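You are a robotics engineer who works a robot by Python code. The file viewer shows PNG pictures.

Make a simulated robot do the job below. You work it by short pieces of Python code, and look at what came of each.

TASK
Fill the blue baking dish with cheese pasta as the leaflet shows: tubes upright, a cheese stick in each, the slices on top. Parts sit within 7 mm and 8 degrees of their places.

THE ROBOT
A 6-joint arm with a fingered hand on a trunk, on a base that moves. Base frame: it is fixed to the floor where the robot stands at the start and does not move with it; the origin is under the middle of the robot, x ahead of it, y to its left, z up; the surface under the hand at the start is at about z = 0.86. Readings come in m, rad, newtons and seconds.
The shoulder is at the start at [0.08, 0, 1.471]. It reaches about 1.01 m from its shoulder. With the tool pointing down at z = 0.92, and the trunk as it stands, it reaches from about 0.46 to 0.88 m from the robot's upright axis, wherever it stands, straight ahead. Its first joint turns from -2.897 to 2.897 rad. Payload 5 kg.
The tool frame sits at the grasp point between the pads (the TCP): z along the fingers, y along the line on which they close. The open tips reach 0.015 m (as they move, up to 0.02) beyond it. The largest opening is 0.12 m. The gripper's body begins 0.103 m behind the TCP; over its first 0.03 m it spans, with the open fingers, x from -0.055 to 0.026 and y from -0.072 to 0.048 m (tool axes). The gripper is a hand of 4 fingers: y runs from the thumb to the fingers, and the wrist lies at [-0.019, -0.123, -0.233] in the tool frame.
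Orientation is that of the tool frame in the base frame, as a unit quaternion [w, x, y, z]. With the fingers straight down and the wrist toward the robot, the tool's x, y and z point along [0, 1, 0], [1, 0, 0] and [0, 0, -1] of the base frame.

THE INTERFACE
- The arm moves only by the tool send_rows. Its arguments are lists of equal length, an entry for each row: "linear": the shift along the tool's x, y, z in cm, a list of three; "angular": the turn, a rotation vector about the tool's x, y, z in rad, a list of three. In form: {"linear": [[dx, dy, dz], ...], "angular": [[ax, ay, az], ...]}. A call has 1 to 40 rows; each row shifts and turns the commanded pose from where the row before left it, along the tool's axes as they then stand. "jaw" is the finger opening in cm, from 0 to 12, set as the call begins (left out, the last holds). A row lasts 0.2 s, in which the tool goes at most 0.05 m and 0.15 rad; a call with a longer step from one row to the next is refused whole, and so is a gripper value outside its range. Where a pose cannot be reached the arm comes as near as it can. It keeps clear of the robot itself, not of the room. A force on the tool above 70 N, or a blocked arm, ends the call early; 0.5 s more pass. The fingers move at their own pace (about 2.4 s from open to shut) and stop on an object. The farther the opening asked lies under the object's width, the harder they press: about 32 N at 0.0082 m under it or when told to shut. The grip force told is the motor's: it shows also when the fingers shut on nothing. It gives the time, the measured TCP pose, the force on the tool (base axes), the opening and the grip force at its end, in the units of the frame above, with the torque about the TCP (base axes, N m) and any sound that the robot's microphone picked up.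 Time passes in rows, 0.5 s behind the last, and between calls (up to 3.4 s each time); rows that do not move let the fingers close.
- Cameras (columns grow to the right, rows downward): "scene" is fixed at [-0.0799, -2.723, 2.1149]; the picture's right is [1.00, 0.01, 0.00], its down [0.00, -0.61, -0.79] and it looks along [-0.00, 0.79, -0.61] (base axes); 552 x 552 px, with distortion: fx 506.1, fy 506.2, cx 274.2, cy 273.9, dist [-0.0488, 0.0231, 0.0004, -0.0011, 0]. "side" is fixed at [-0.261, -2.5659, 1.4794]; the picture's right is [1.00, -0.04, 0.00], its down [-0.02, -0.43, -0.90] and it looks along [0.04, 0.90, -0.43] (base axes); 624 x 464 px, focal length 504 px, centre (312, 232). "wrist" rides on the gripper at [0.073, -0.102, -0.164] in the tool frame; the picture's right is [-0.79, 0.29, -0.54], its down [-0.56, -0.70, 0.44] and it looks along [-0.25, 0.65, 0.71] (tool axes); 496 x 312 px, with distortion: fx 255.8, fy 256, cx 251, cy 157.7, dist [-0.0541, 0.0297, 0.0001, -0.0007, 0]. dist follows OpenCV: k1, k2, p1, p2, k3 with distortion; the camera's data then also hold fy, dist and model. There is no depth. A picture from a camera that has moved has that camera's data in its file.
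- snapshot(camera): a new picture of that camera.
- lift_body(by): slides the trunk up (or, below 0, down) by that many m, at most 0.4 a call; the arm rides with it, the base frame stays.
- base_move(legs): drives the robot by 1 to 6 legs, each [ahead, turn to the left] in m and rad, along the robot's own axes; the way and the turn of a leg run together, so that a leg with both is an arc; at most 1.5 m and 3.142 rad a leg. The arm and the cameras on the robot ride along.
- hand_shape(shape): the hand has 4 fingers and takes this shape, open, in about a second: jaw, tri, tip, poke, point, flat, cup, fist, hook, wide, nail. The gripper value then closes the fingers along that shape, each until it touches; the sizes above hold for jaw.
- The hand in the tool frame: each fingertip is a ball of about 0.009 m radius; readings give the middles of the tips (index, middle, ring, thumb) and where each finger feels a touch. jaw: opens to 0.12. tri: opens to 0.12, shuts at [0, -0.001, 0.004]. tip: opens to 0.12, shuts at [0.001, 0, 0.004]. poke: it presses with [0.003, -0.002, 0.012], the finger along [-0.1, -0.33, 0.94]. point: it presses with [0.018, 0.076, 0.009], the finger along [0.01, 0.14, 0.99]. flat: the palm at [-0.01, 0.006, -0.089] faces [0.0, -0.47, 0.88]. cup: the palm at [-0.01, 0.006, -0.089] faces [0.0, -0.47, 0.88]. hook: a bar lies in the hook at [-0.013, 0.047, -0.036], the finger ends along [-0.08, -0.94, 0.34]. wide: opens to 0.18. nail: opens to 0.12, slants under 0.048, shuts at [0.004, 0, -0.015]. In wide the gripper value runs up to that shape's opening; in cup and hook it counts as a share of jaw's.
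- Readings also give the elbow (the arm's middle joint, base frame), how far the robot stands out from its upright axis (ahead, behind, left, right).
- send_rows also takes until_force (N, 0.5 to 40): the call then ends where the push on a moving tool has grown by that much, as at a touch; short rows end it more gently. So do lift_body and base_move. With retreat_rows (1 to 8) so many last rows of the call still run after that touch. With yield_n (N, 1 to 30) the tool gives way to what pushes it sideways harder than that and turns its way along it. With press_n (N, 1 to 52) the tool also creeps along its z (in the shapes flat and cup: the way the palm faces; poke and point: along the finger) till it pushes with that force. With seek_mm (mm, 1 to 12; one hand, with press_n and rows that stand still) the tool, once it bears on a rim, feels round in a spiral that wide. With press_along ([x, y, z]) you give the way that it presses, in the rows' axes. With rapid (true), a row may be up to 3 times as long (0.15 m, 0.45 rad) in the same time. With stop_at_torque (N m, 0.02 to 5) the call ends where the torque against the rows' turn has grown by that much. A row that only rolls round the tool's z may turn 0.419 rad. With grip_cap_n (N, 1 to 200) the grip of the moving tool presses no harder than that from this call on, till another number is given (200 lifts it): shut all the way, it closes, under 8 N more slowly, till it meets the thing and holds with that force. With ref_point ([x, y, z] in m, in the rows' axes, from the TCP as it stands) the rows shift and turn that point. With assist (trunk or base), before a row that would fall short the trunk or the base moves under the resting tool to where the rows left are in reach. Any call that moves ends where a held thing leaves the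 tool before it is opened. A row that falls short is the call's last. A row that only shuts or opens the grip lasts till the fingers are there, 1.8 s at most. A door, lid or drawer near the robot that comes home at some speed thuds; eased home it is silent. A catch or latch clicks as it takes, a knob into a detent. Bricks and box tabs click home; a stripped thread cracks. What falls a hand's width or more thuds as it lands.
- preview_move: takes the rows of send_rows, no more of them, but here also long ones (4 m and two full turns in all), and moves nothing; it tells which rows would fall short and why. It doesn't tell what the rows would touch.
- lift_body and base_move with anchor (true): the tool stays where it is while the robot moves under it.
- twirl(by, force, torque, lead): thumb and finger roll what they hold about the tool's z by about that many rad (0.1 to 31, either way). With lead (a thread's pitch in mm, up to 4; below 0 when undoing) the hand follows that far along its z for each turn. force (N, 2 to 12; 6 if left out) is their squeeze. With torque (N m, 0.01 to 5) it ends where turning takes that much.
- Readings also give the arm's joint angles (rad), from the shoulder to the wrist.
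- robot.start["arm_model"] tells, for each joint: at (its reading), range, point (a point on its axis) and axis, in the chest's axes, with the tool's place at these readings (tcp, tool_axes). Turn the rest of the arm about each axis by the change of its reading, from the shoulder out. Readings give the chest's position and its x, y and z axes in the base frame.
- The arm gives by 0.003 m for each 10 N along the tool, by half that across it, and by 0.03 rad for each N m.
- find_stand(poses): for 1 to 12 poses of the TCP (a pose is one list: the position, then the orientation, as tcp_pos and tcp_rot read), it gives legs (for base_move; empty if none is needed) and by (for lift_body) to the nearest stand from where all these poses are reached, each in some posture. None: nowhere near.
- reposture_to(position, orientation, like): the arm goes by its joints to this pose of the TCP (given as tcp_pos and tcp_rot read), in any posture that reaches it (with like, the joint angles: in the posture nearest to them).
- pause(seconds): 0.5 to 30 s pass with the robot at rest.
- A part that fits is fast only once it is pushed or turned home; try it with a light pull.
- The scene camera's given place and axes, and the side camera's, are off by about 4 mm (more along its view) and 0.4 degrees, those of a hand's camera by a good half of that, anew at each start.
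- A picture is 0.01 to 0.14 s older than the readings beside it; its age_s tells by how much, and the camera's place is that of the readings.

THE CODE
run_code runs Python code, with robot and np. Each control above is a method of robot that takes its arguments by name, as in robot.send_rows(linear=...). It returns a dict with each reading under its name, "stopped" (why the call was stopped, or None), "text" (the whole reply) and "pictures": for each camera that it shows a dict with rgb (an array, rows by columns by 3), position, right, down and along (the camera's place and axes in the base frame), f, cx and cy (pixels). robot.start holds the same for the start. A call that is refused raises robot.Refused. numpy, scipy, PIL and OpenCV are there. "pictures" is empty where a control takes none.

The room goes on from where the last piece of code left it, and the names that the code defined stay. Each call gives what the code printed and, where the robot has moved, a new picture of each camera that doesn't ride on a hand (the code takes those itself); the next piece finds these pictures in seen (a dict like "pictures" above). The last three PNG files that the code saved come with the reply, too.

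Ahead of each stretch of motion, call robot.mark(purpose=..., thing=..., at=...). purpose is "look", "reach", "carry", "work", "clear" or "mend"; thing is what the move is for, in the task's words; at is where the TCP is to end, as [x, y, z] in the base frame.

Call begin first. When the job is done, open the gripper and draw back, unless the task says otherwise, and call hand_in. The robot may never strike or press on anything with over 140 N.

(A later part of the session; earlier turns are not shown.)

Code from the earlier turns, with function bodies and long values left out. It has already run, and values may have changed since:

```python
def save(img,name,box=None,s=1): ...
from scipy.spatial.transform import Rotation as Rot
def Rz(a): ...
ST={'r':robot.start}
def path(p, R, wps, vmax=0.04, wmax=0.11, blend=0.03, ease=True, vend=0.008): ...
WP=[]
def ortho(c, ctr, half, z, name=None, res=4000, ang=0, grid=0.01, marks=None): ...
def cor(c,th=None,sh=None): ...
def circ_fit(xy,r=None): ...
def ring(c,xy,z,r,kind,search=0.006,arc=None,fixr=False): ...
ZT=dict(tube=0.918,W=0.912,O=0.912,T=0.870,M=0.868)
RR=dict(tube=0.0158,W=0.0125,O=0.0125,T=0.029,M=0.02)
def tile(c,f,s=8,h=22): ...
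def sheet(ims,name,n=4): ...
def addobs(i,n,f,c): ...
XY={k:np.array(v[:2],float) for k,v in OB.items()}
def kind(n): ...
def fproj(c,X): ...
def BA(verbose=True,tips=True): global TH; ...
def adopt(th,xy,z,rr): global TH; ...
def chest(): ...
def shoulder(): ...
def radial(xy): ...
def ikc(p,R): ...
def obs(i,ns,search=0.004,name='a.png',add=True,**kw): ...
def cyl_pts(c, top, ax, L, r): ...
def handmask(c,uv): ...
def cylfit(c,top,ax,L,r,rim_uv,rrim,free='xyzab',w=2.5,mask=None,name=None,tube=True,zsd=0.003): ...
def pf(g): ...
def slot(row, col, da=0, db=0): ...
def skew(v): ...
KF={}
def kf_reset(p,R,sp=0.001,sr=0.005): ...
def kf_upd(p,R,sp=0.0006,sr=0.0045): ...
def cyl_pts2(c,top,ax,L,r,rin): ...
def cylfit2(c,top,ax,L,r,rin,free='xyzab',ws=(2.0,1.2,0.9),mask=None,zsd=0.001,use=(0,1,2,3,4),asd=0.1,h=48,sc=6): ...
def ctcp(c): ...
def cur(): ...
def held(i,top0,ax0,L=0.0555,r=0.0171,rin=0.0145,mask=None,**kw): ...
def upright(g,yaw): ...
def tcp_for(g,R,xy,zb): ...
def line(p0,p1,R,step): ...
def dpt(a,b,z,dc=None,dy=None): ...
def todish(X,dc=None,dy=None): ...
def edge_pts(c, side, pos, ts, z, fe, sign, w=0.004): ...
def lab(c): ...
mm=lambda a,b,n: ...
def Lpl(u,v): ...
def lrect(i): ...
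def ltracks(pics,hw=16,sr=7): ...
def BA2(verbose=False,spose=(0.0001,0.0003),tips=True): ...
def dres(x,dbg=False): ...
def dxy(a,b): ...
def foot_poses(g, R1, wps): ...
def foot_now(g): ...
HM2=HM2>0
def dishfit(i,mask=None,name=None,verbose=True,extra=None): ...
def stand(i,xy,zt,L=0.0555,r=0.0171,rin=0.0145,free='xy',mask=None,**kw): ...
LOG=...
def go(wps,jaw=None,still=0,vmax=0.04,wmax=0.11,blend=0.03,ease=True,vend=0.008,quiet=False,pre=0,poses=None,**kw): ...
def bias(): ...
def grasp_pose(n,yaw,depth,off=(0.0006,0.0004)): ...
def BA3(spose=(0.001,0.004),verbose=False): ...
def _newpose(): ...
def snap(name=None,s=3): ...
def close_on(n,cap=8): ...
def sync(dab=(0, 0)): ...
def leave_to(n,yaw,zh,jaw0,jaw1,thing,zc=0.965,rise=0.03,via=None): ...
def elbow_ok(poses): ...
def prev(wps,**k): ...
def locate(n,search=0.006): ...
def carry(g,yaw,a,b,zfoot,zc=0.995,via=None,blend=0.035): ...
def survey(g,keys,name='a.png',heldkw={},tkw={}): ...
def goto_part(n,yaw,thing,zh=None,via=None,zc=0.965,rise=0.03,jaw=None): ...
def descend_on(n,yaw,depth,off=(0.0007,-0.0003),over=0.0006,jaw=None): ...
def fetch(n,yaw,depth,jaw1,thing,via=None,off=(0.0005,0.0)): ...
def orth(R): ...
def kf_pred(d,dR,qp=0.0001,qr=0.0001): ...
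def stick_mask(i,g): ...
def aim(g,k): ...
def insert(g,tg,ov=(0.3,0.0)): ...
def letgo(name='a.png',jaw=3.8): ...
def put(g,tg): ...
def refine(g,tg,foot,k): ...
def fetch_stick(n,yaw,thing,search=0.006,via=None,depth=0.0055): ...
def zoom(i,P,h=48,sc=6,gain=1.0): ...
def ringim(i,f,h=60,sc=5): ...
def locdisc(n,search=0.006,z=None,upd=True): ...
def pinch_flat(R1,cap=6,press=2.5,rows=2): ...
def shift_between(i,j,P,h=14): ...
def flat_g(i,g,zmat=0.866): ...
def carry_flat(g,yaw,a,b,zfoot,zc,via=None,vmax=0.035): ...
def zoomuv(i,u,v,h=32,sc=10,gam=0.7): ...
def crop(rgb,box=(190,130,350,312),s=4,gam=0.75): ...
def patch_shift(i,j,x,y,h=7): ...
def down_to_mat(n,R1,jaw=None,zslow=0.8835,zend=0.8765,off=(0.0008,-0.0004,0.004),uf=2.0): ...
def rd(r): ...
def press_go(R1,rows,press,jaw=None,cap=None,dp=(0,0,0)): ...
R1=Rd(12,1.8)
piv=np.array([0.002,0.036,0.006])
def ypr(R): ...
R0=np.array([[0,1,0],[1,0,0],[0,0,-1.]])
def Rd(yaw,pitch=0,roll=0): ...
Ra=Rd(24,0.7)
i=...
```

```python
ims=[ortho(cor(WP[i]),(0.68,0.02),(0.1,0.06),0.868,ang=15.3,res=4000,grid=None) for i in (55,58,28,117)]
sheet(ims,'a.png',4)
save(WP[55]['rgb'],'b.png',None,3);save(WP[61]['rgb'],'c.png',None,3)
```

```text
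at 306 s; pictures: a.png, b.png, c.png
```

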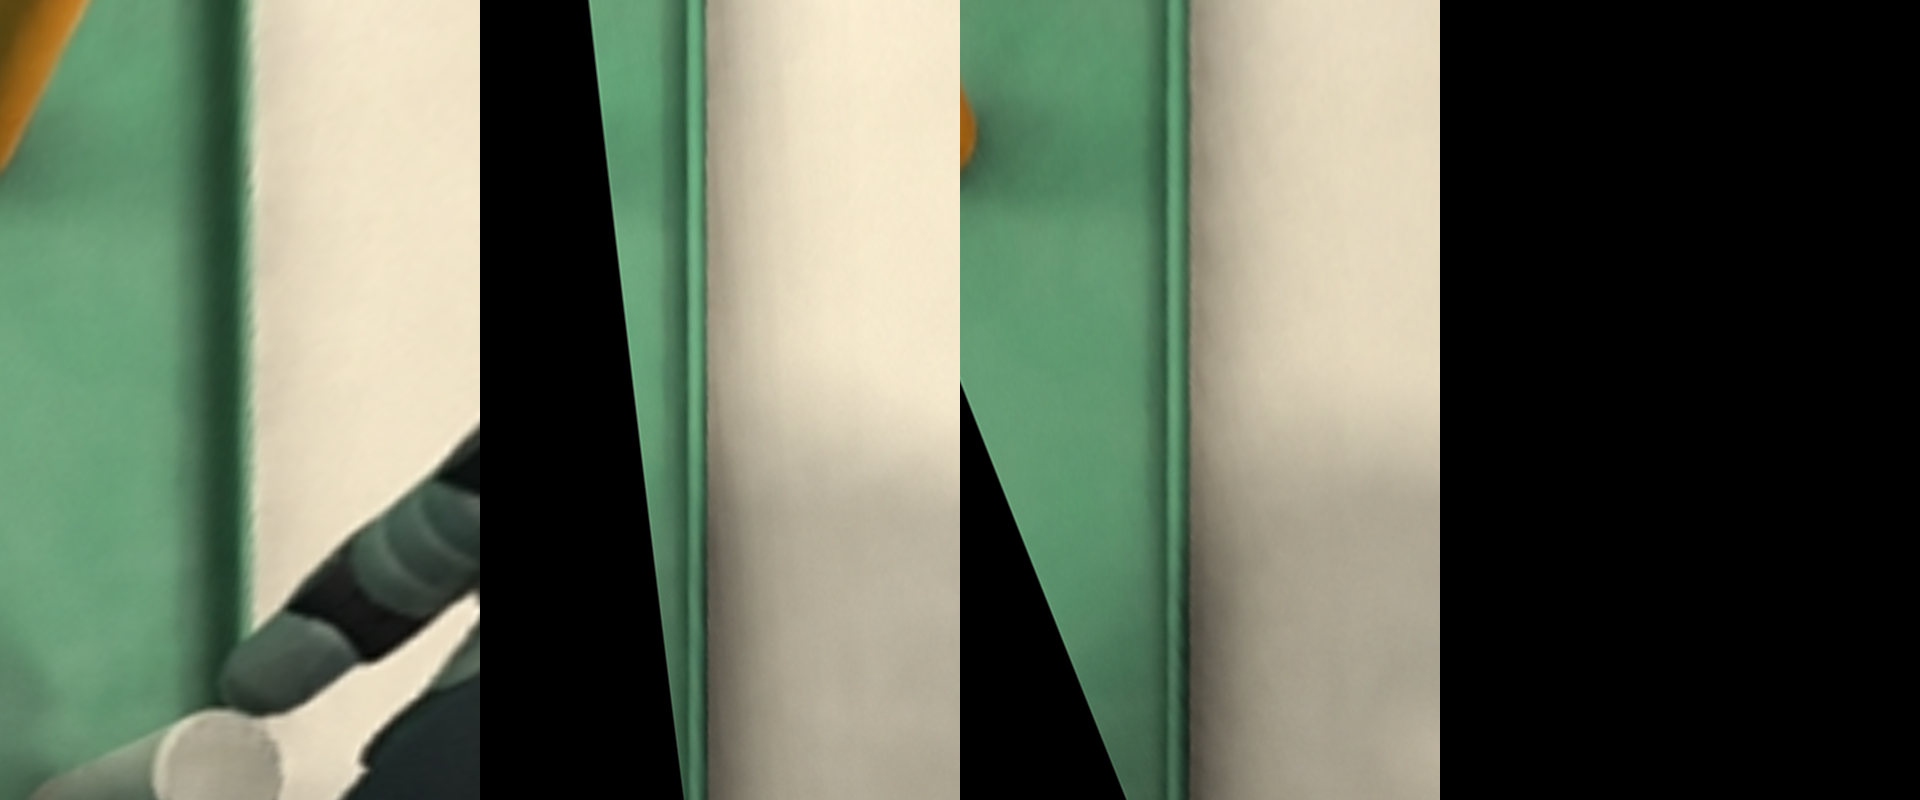

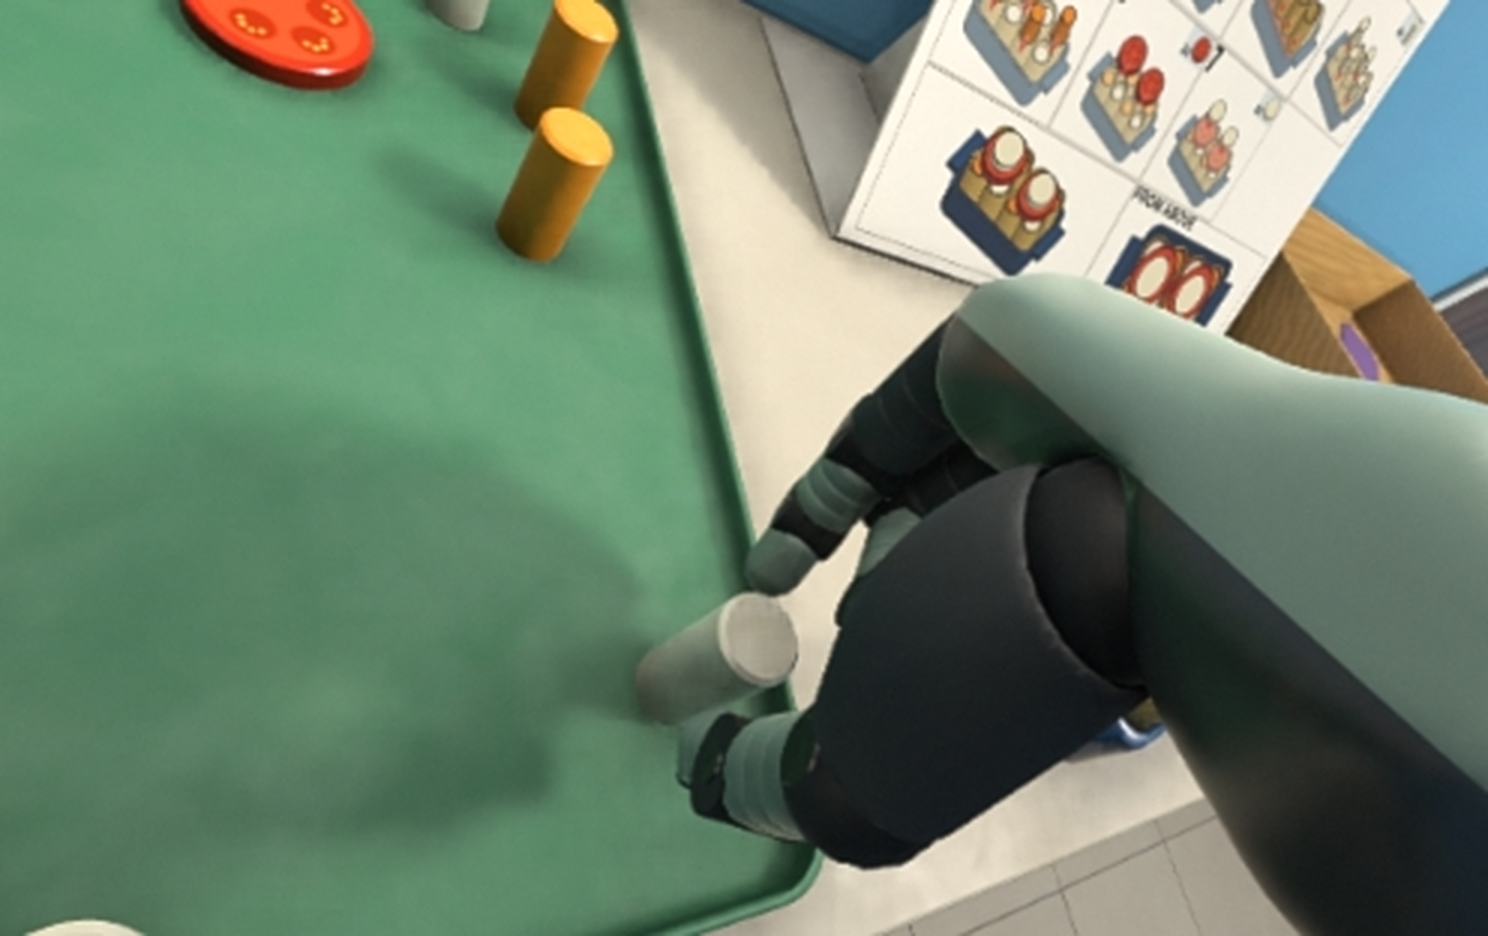

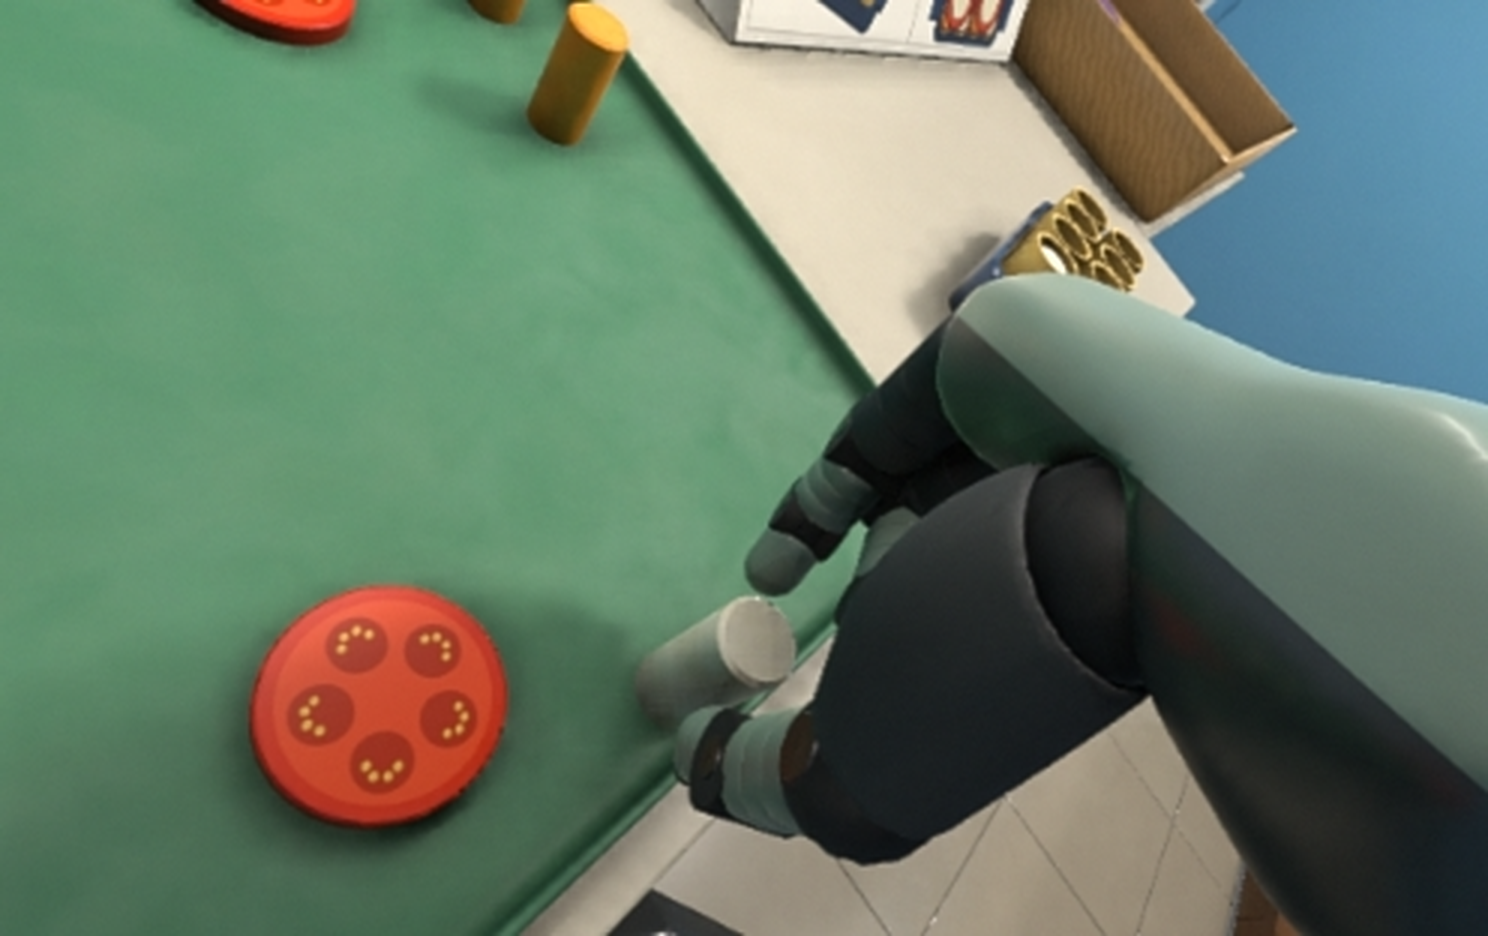

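```python
robot.mark(purpose='mend',thing='tomato slice',at=[*XY['T1'],0.880])
sync();p_,R_=KF['p'].copy(),KF['R'].copy();Ra=Rd(24,0.8);XY['T1']=np.array([0.7708,0.1990])
r=go(None,poses=[(p_+[0,0,0.006],Ra),(p_+[0,0,0.018],Ra),(np.r_[XY['T1'],0.895],Ra)],jaw=4.5,grip_cap_n=8)
assert not r['stopped']
kp,kR=KF['p'].copy(),KF['R'].copy()
r=robot.hand_shape(shape='tip');ST['r']=r;print(r['t'],r['stopped'],r['finger_gap'],cur()[0],ypr(cur()[1]))
kf_reset(cur()[0],kR,0.0007,0.002)
ZT['T']=0.8742
f=locdisc('T1',0.005);sheet([f['im']],'a.png',1)
assert f['n']>35
r=down_to_mat('T1',Ra,jaw=6.6,zslow=0.884,zend=0.877,off=(0.0004,-0.0008,0.006),uf=2.0)
f=locdisc('T1',0.003);sheet([f['im']],'a.png',1)
```

```text
t 307.3 stop  tcp [0.7729 0.1992 0.8937] F [0.0, 0.2, -0.5] gap 0.0454 grip 0.0 | err mm [ 2.1  0.2 -1.3] deg [ 0.05  0.46 -0.09] rows 3 
308.2 None 0.1076 [0.7727 0.199  0.8935] [23.912  0.376  0.3    1.   ]
wrist pic 118
  T1 at [0.7745 0.1989 0.8742] moved [ 3.7 -0.1] r 29.1 n 53 rms 0.23 in tool [-0.9  1.5 19.3]
t 310.6 stop stopped in row 7: the force on the tool  tcp [0.7734 0.1997 0.8813] F [-0.3, 0.0, 2.4] gap 0.0506 grip 5.1 | err mm [-1.9  0.8  4.2] deg [0.06 0.47 0.01] rows 8 
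stopped in row 7: the force on tips [-0.0007, 0.0344, 0.0055] [0.0, -0.0353, 0.0038] touch [[0.0014, 0.0282, 0.0083], None, None, [0.0006, -0.0293, 0.0074]]
wrist pic 119
  T1 at [0.7725 0.2001 0.8742] moved [-2.   1.2] r 28.1 n 31 rms 0.38 in tool [ 0.7 -0.7  7.1]
at 311 s; pictures: scene, side, c.png, a.png
```

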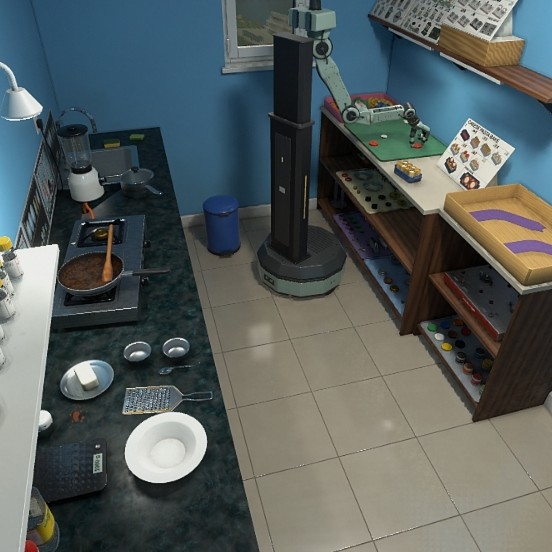

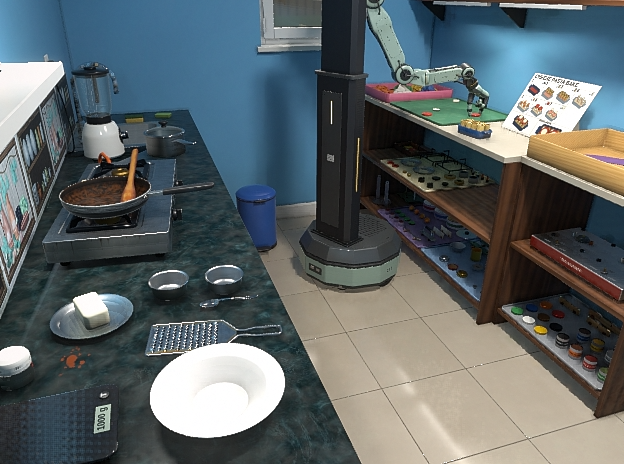

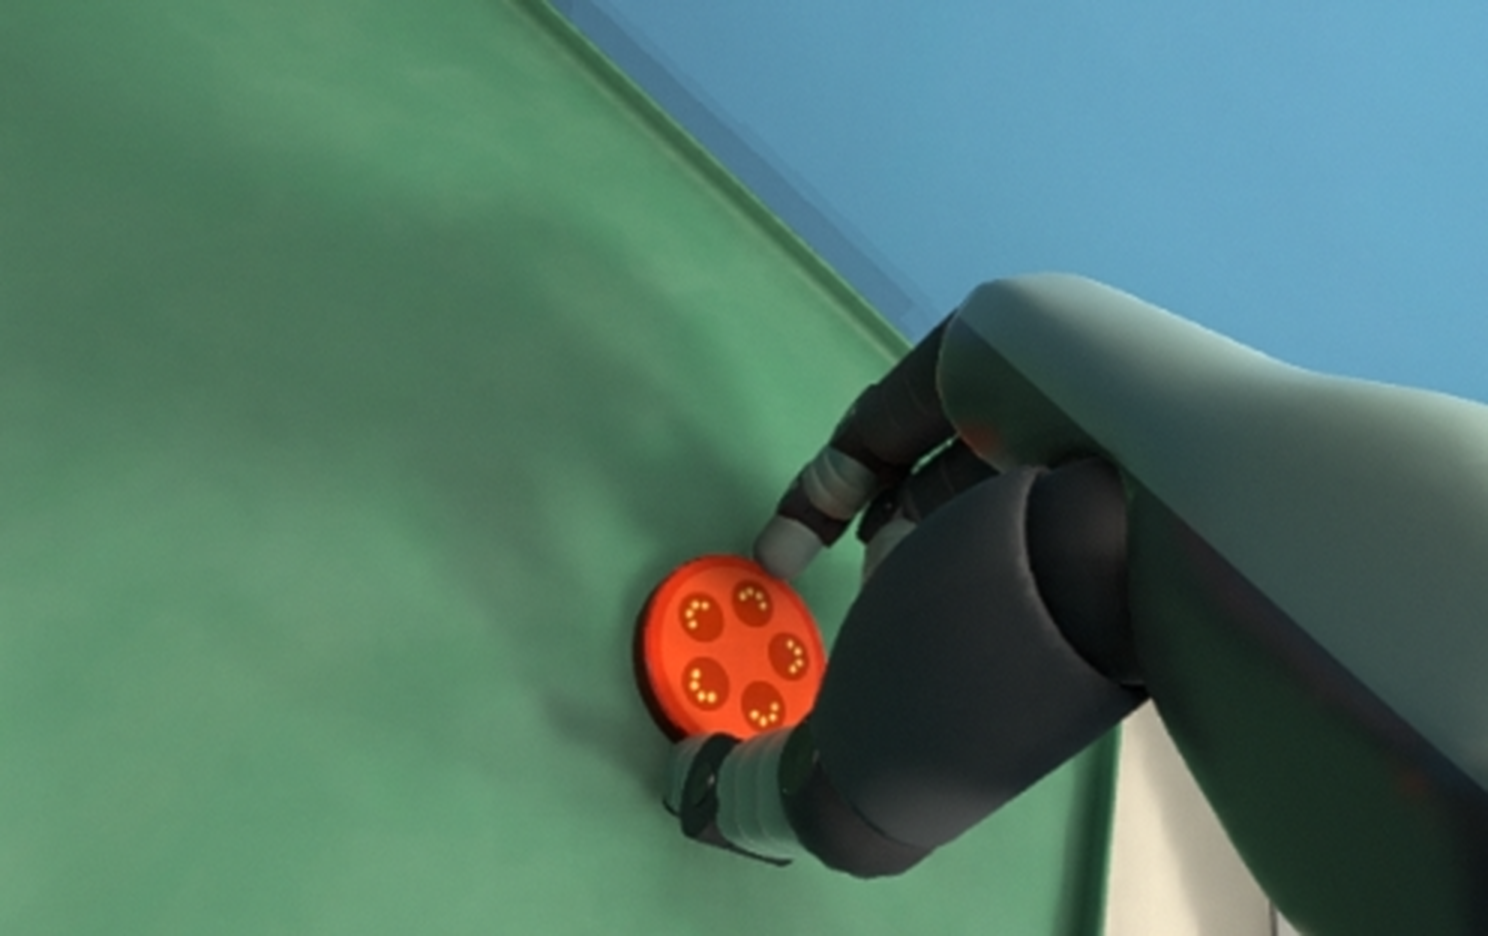

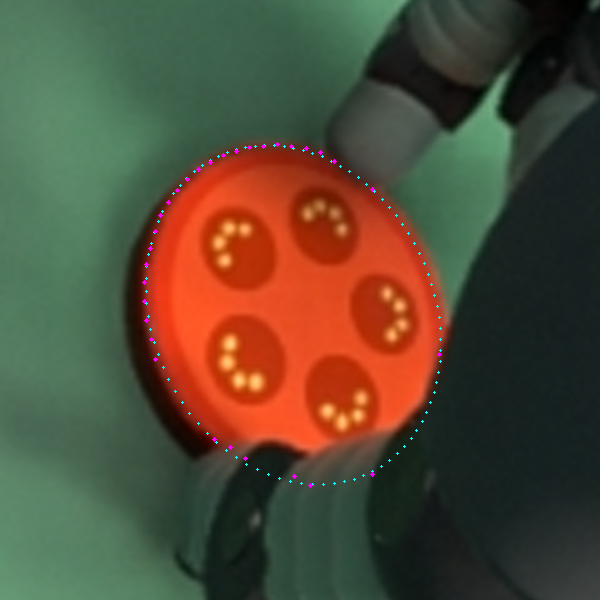

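```python
Ra=Rd(24,0.9)
r=press_go(Ra,3,3.5,jaw=7.0,cap=2.2)
r=press_go(Ra,6,3.5,jaw=0,cap=2.2)
f=locdisc('T1',0.003);i=len(WP)-1;sheet([f['im']],'a.png',1)
for j in (14,20,18):
    g_=stand(j,XY['M2'],0.8738,L=0.008,r=0.02,rin=0,free='xy');print(j,g_['top'],g_['n'])
```

```text
t 311.6 stop  tcp [0.7742 0.199  0.8808] F [0.0, 0.0, 0.7] gap 0.0684 grip 0.0 | err mm [ 0.8 -0.7 -0.5] deg [-0.1   0.14 -0.1 ] rows 3 
   tips [-0.0001, 0.0431, 0.006] [0.0002, -0.0459, 0.0044] touch None pitch 0.73 roll -0.03
   torque [-0.    0.01  0.02]
t 314.2 stop  tcp [0.7742 0.1997 0.8807] F [-0.62, 0.07, 3.47] gap 0.0507 grip 2.2 | err mm [ 0.8 -0.   1. ] deg [-0.04  0.34 -0.03] rows 6 
   tips [0.0001, 0.0332, 0.0052] [-0.0001, -0.0389, 0.0038] touch [[0.0, 0.0264, 0.0085], None, None, [0.0035, -0.0378, 0.0118]] pitch 0.58 roll 0.1
   torque [0.17 0.04 0.02]
wrist pic 120
  T1 at [0.7712 0.1991 0.8742] moved [-1.3 -1. ] r 28.0 n 31 rms 0.36 in tool [ 0.7 -3.   6.5]
14 [0.5935 0.34   0.8738] [16, 16, 16, 21, 20]
20 [0.5938 0.339  0.8738] [10, 15, 23, 24, 20]
18 [0.5951 0.3408 0.8738] [15, 16, 21, 24, 19]
at 314 s; pictures: scene, side, c.png, a.png
```

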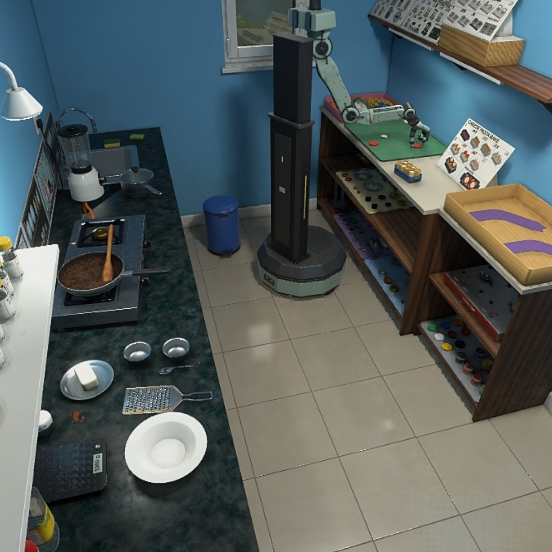

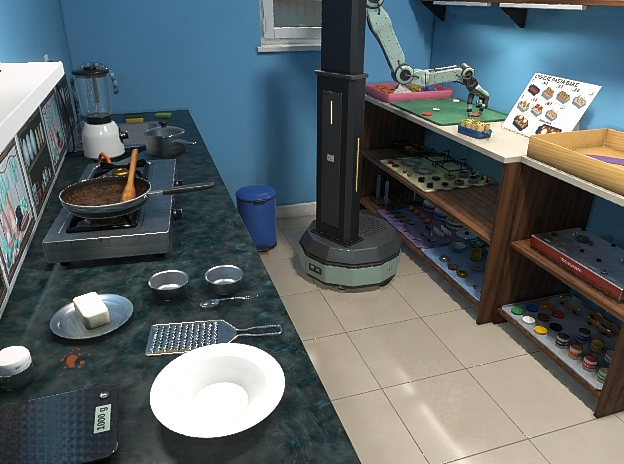

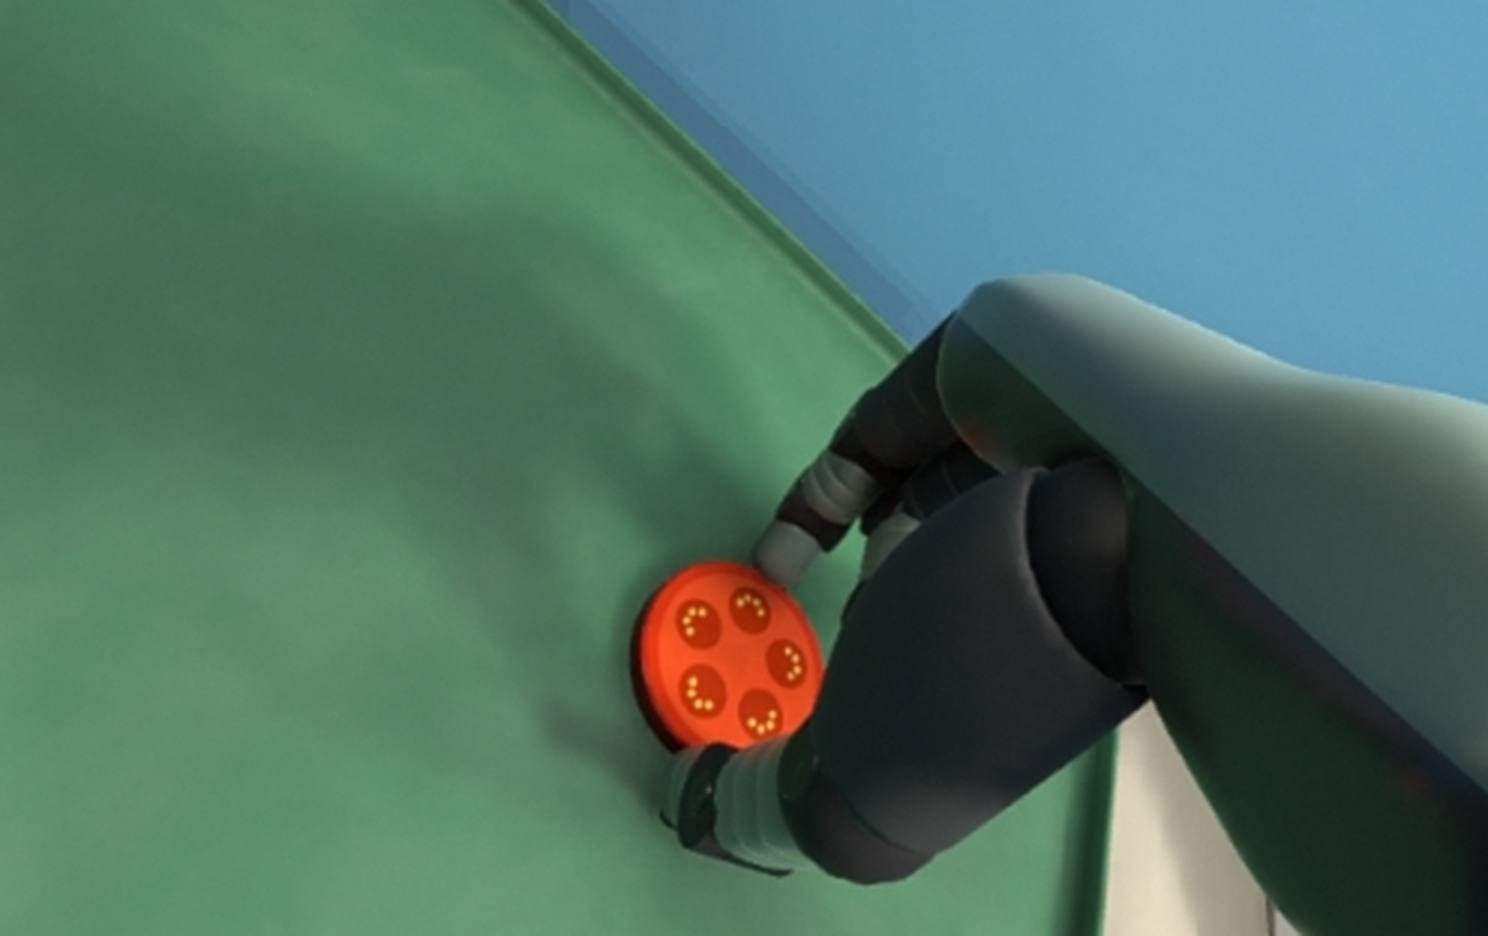

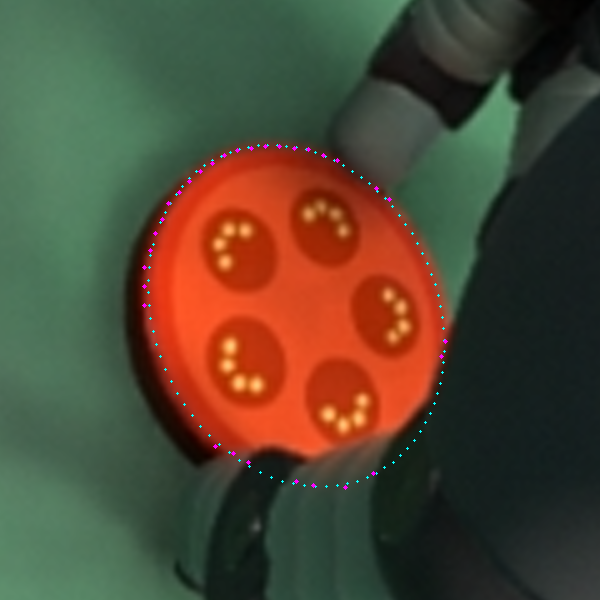

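```python
Rk=KF['R'].copy();Rb=Rd(24,-0.3);piv=np.array([0.0,-0.042,0.015])
d_=Rk@piv-Rb@piv-np.array([0,0,0.0002]);print(d_)
r=go(None,poses=[(KF['p']+d_,Rb)],still=1);rd(r);print(np.round(cur()[1].T@np.array(r['wrist_torque']),2))
f=locdisc('T1',0.003);i=len(WP)-1;sheet([f['im']],'a.png',1)
print([patch_shift(120,i,x,y) for x,y in [(232,207),(250,203),(263,221),(233,230),(238,261),(271,175)]])
```

```text
[ 0.0003  0.0001 -0.0011]
t 314.7 stop  tcp [0.775  0.199  0.8816] F [0.4, -0.1, 4.8] gap 0.0504 grip 2.1 | err mm [ 1.3 -0.9  3. ] deg [-0.16  0.07 -0.11] rows 2 
   tips [0.0001, 0.0332, 0.0052] [-0.0001, -0.0389, 0.0038] touch [[0.0018, 0.0318, 0.0119], None, None, [-0.0005, -0.0306, 0.0086]] pitch -0.43 roll -0.12
[-0.12  0.   -0.04]
wrist pic 121
  T1 at [0.772  0.1977 0.8742] moved [ 0.7 -1.5] r 28.5 n 28 rms 0.25 in tool [ 0.  -3.2  7.4]
[(array([0.02, 0.36]), 0.988), (array([0.15, 0.26]), 0.987), (array([-0.03,  0.37]), 0.989), (array([-0.26,  0.44]), 0.986), (array([ 0.09, -0.1 ]), 0.996), (array([0.11, 0.1 ]), 0.997)]
at 315 s; pictures: scene, side, c.png, a.png
```

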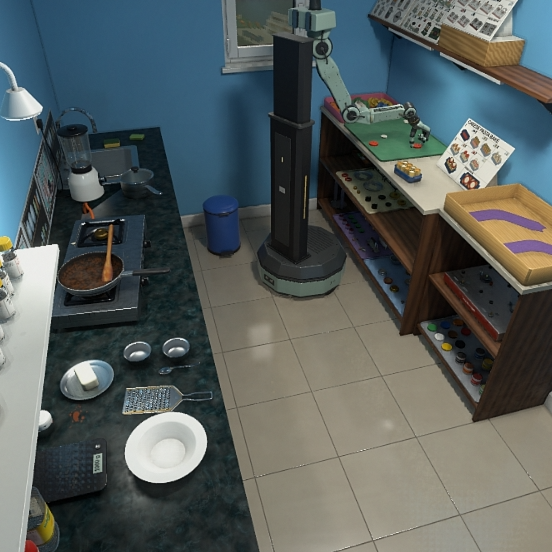

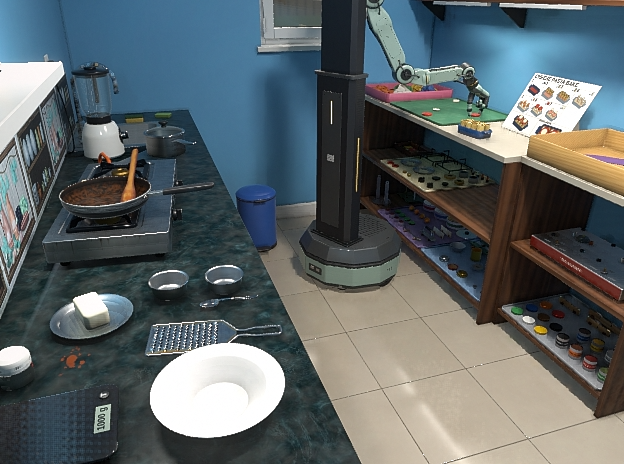

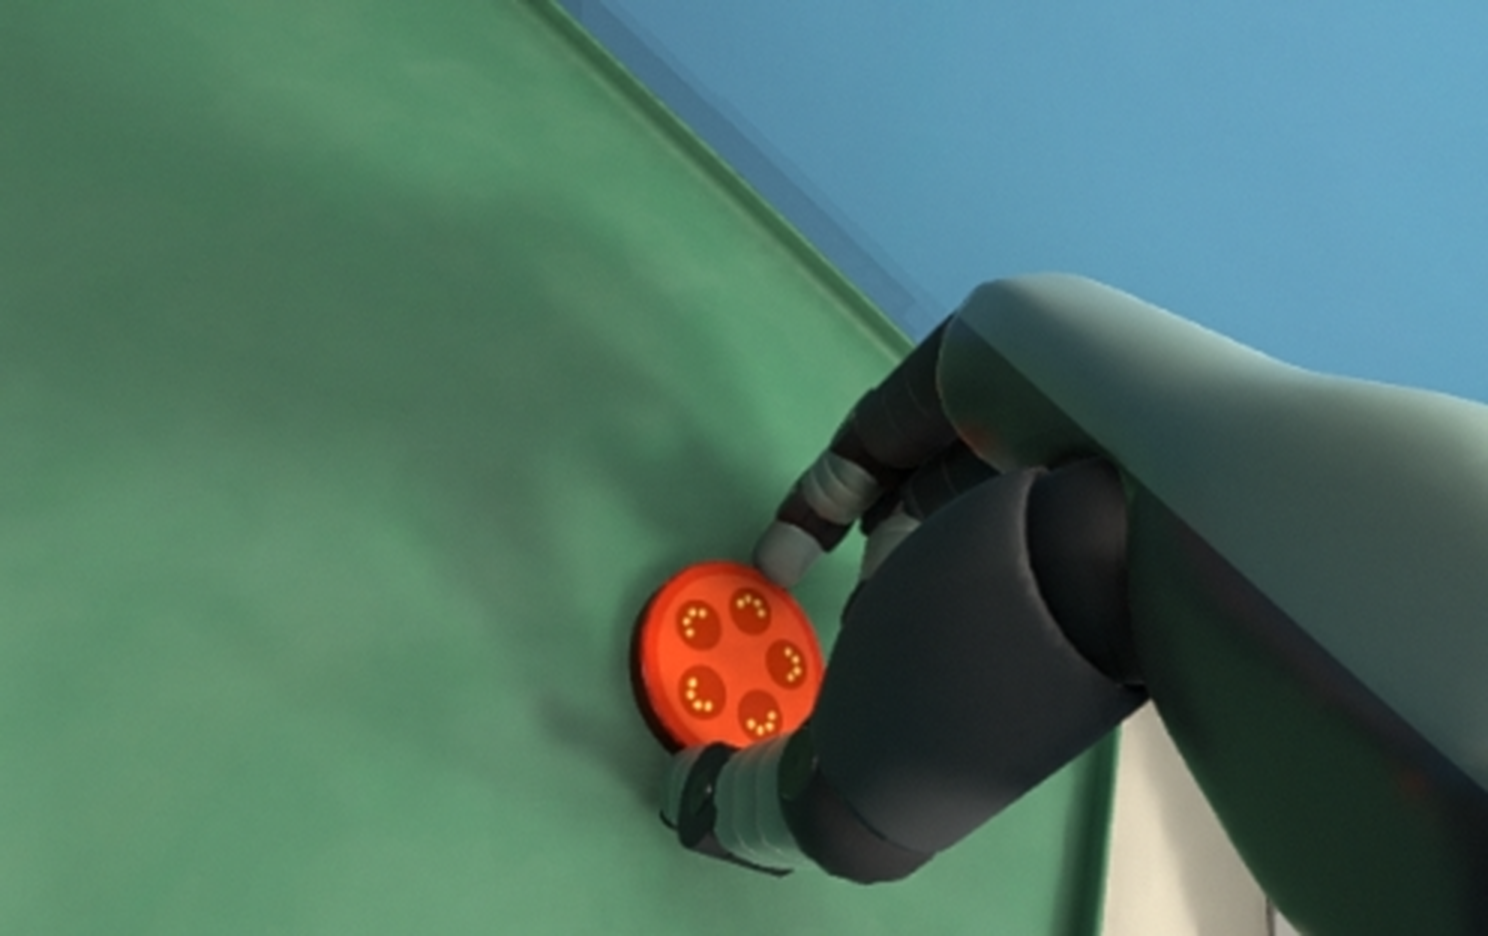

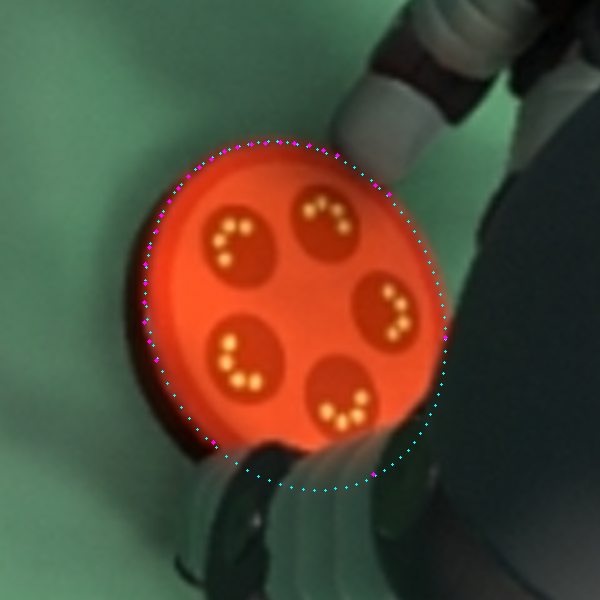

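```python
XY['M2']=np.array([0.5941,0.3398]);ZT['M']=0.8738
def slide_to(xy,Rn,step=0.014,press=3.0):
    sync();KF['p'][2]-=0.0012;p_,R_=KF['p'].copy(),KF['R'].copy()
    P=path(p_,R_,[(np.r_[xy,p_[2]],Rn)],vmax=step,wmax=0.04,vend=0.005)
    P=[(q,Rm if j>0 else R_@Rot.from_rotvec(0.1*Rot.from_matrix(R_.T@Rn).as_rotvec()).as_matrix()) for j,(q,Rm) in enumerate(P)]
    print('elbow',elbow_ok(P))
    r=go(None,poses=P,still=1,press_n=press);rd(r);print('   torque',np.round(cur()[1].T@np.array(r['wrist_torque']),2),r['text'].split('\n')[0][:200]);return r
u_=XY['M2']-XY['T1'];u_/=np.linalg.norm(u_);stop_=XY['M2']-0.057*u_
Rn=Rd(32,0.45);tcp_=stop_-(Rn@np.array([0.0,-0.0025,0.007]))[:2]
robot.mark(purpose='carry',thing='tomato slice',at=[*XY['M2'],0.885])
r=slide_to(tcp_,Rn)
XY['T1']=(cur()[0]+cur()[1]@np.array([0.0,-0.0025,0.007]))[:2]
f=locdisc('T1',0.005);i=len(WP)-1;f2=ring(cor(WP[i]),XY['M2'],ZT['M'],RR['M'],'M');print(f2['c'],f2['r'],f2['n'],'gap',np.linalg.norm(f2['c'][:2]-f['c'][:2])-0.049)
sheet([f['im'],ringim(i,f2)],'a.png',2)
```

```text
elbow (np.float64(0.16032683427379466), np.float64(8.18170238403882e-09))
t 318.0 stop  tcp [0.639  0.3054 0.8801] F [1.1, -0.4, 3.5] gap 0.0504 grip 2.3 | err mm [-1.7 -0.1 -0.3] deg [-0.32 -0.13 -0.17] rows 15 
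   tips [0.0001, 0.0332, 0.0052] [-0.0011, -0.0373, 0.0039] touch [[0.0003, 0.0287, 0.0095], None, None, [0.0016, -0.0347, 0.0104]] pitch 0.39 roll -0.34
   torque [ 0.01  0.01 -0.  ] t: 318.0
wrist pic 122
  T1 at [0.6363 0.3043 0.8742] moved [-0.7  0.2] r 27.6 n 36 rms 0.32 in tool [ 0.5 -2.9  5.9]
[0.5928 0.3397 0.8738] 0.019921934963543716 59 gap 0.0070912243360756605
at 318 s; pictures: scene, side, c.png, a.png
```

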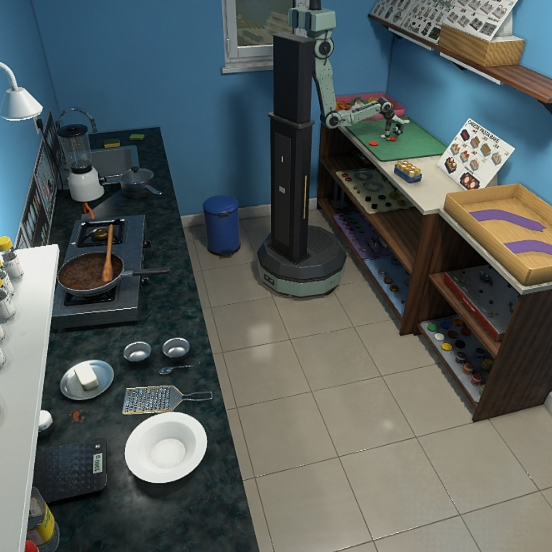

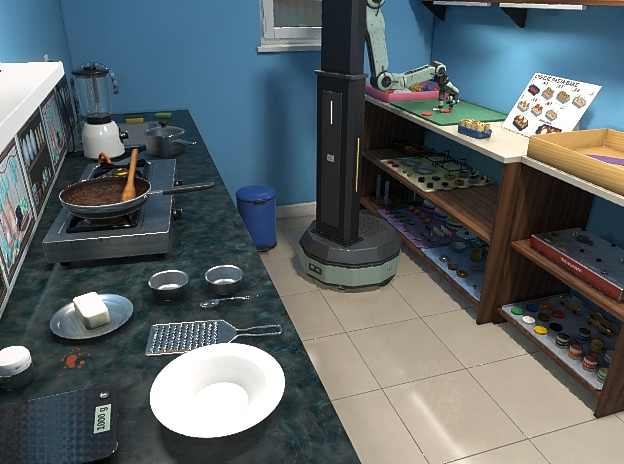

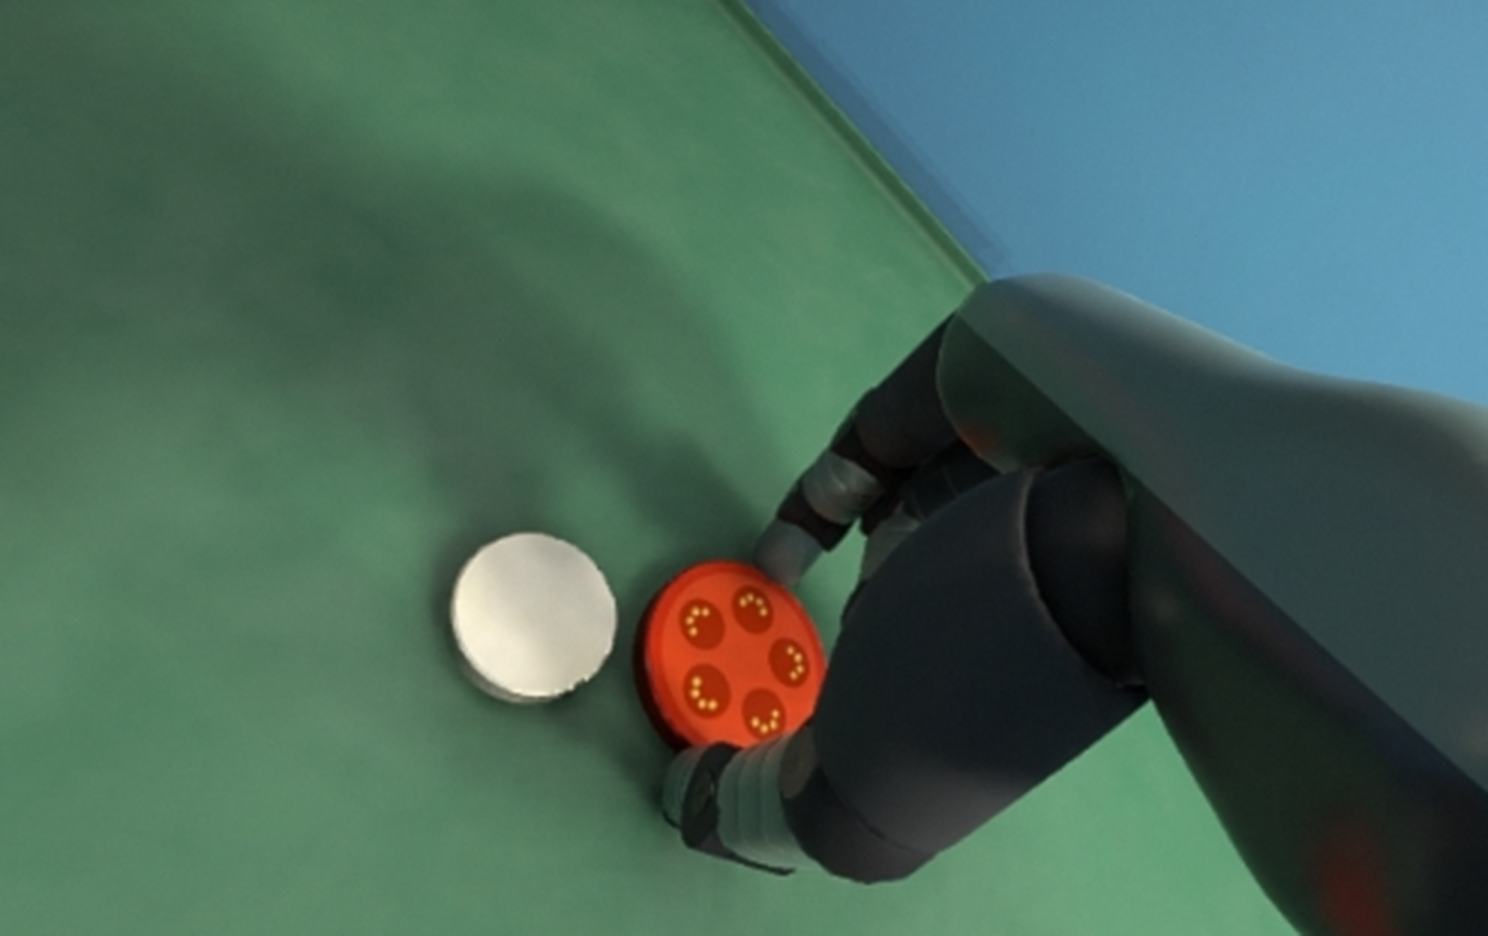

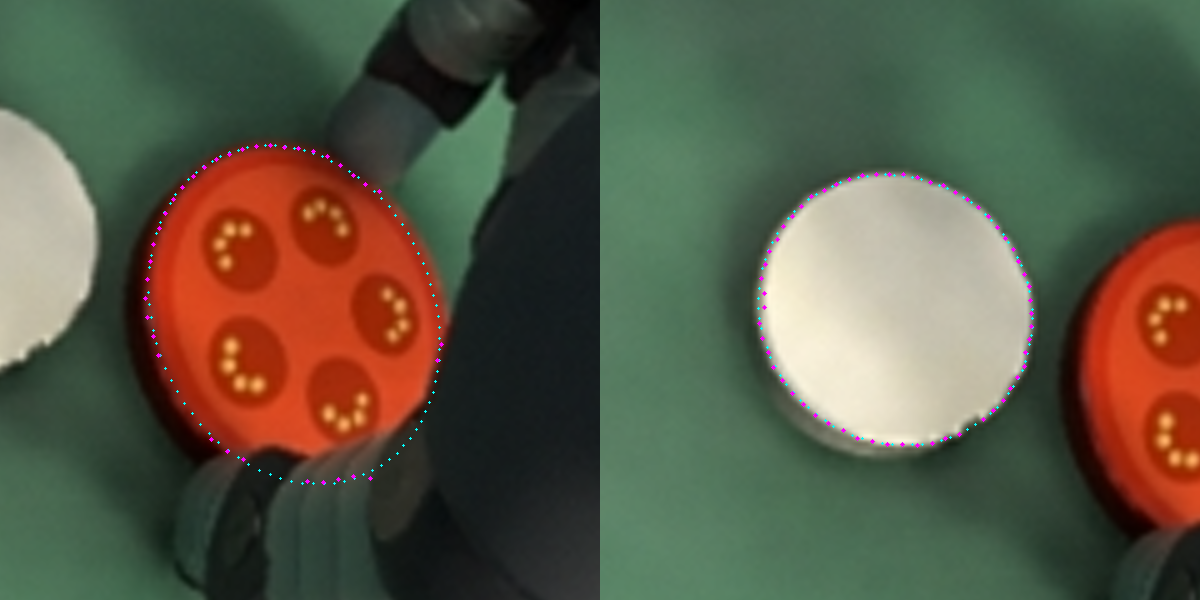

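```python
g_=stand(122,f2['c'][:2],ZT['M'],L=0.008,r=0.02,rin=0,free='xyLr');print('white slice',g_['top'],g_['L'],g_['r'],g_['n'])
XY['M2']=f2['c'][:2].copy()
def hop(d2,dz_end=0.0027):
    sync();pz=KF['p'].copy();KF['p'][2]-=0.001;R_=KF['R'].copy();d3=np.r_[d2,0]
    P=[(pz+d3*u+[0,0,z],R_) for u,z in [(0,0.0145),(0.8,0.0128),(1,0.009),(1,0.0055),(1,dz_end)]]
    r=go(None,poses=P,still=1);rd(r);print('   torque',np.round(cur()[1].T@np.array(r['wrist_torque']),2),r['stopped']);return r
r=hop(XY['M2']-XY['T1'])
c=snap('c.png');i=len(WP)-1
g=held(i,[0.0005,-0.002,0.002],[0,0,1],L=0.0068,r=0.0289,rin=0,mask=HM2,ws=(3.5,2.5,1.5,0.9),zsd=0.002);sheet([g['im']],'a.png',1)
```

```text
white slice [0.5928 0.3397 0.8738] 0.007590194522141887 0.019871295400936562 [15, 9, 17, 24, 20]
t 318.9 stop stopped in row 3: the held thing left th tcp [0.6212 0.3204 0.8935] F [0.0, 0.3, -0.3] gap 0.0341 grip 0.0 | err mm [ 25.7 -20.4  10.7] deg [-0.3   0.22 -0.12] rows 6 
   tips [0.0007, 0.025, 0.005] [-0.0001, -0.0289, 0.0036] touch None pitch 0.09 roll -0.2
   torque [ 0.02  0.02 -0.02] stopped in row 3: the held thing left the tool; the commanded pose is now the measured one
wrist pic 123
 held: top [12.6  7.5  2. ] bot [12.5  7.6  8.8] tilt [-0.6  0.8] world bot [0.6212 0.335  0.8846] [0, 0, 1, 1, 1] 0.24
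at 319 s; pictures: scene, side, c.png, a.png
```

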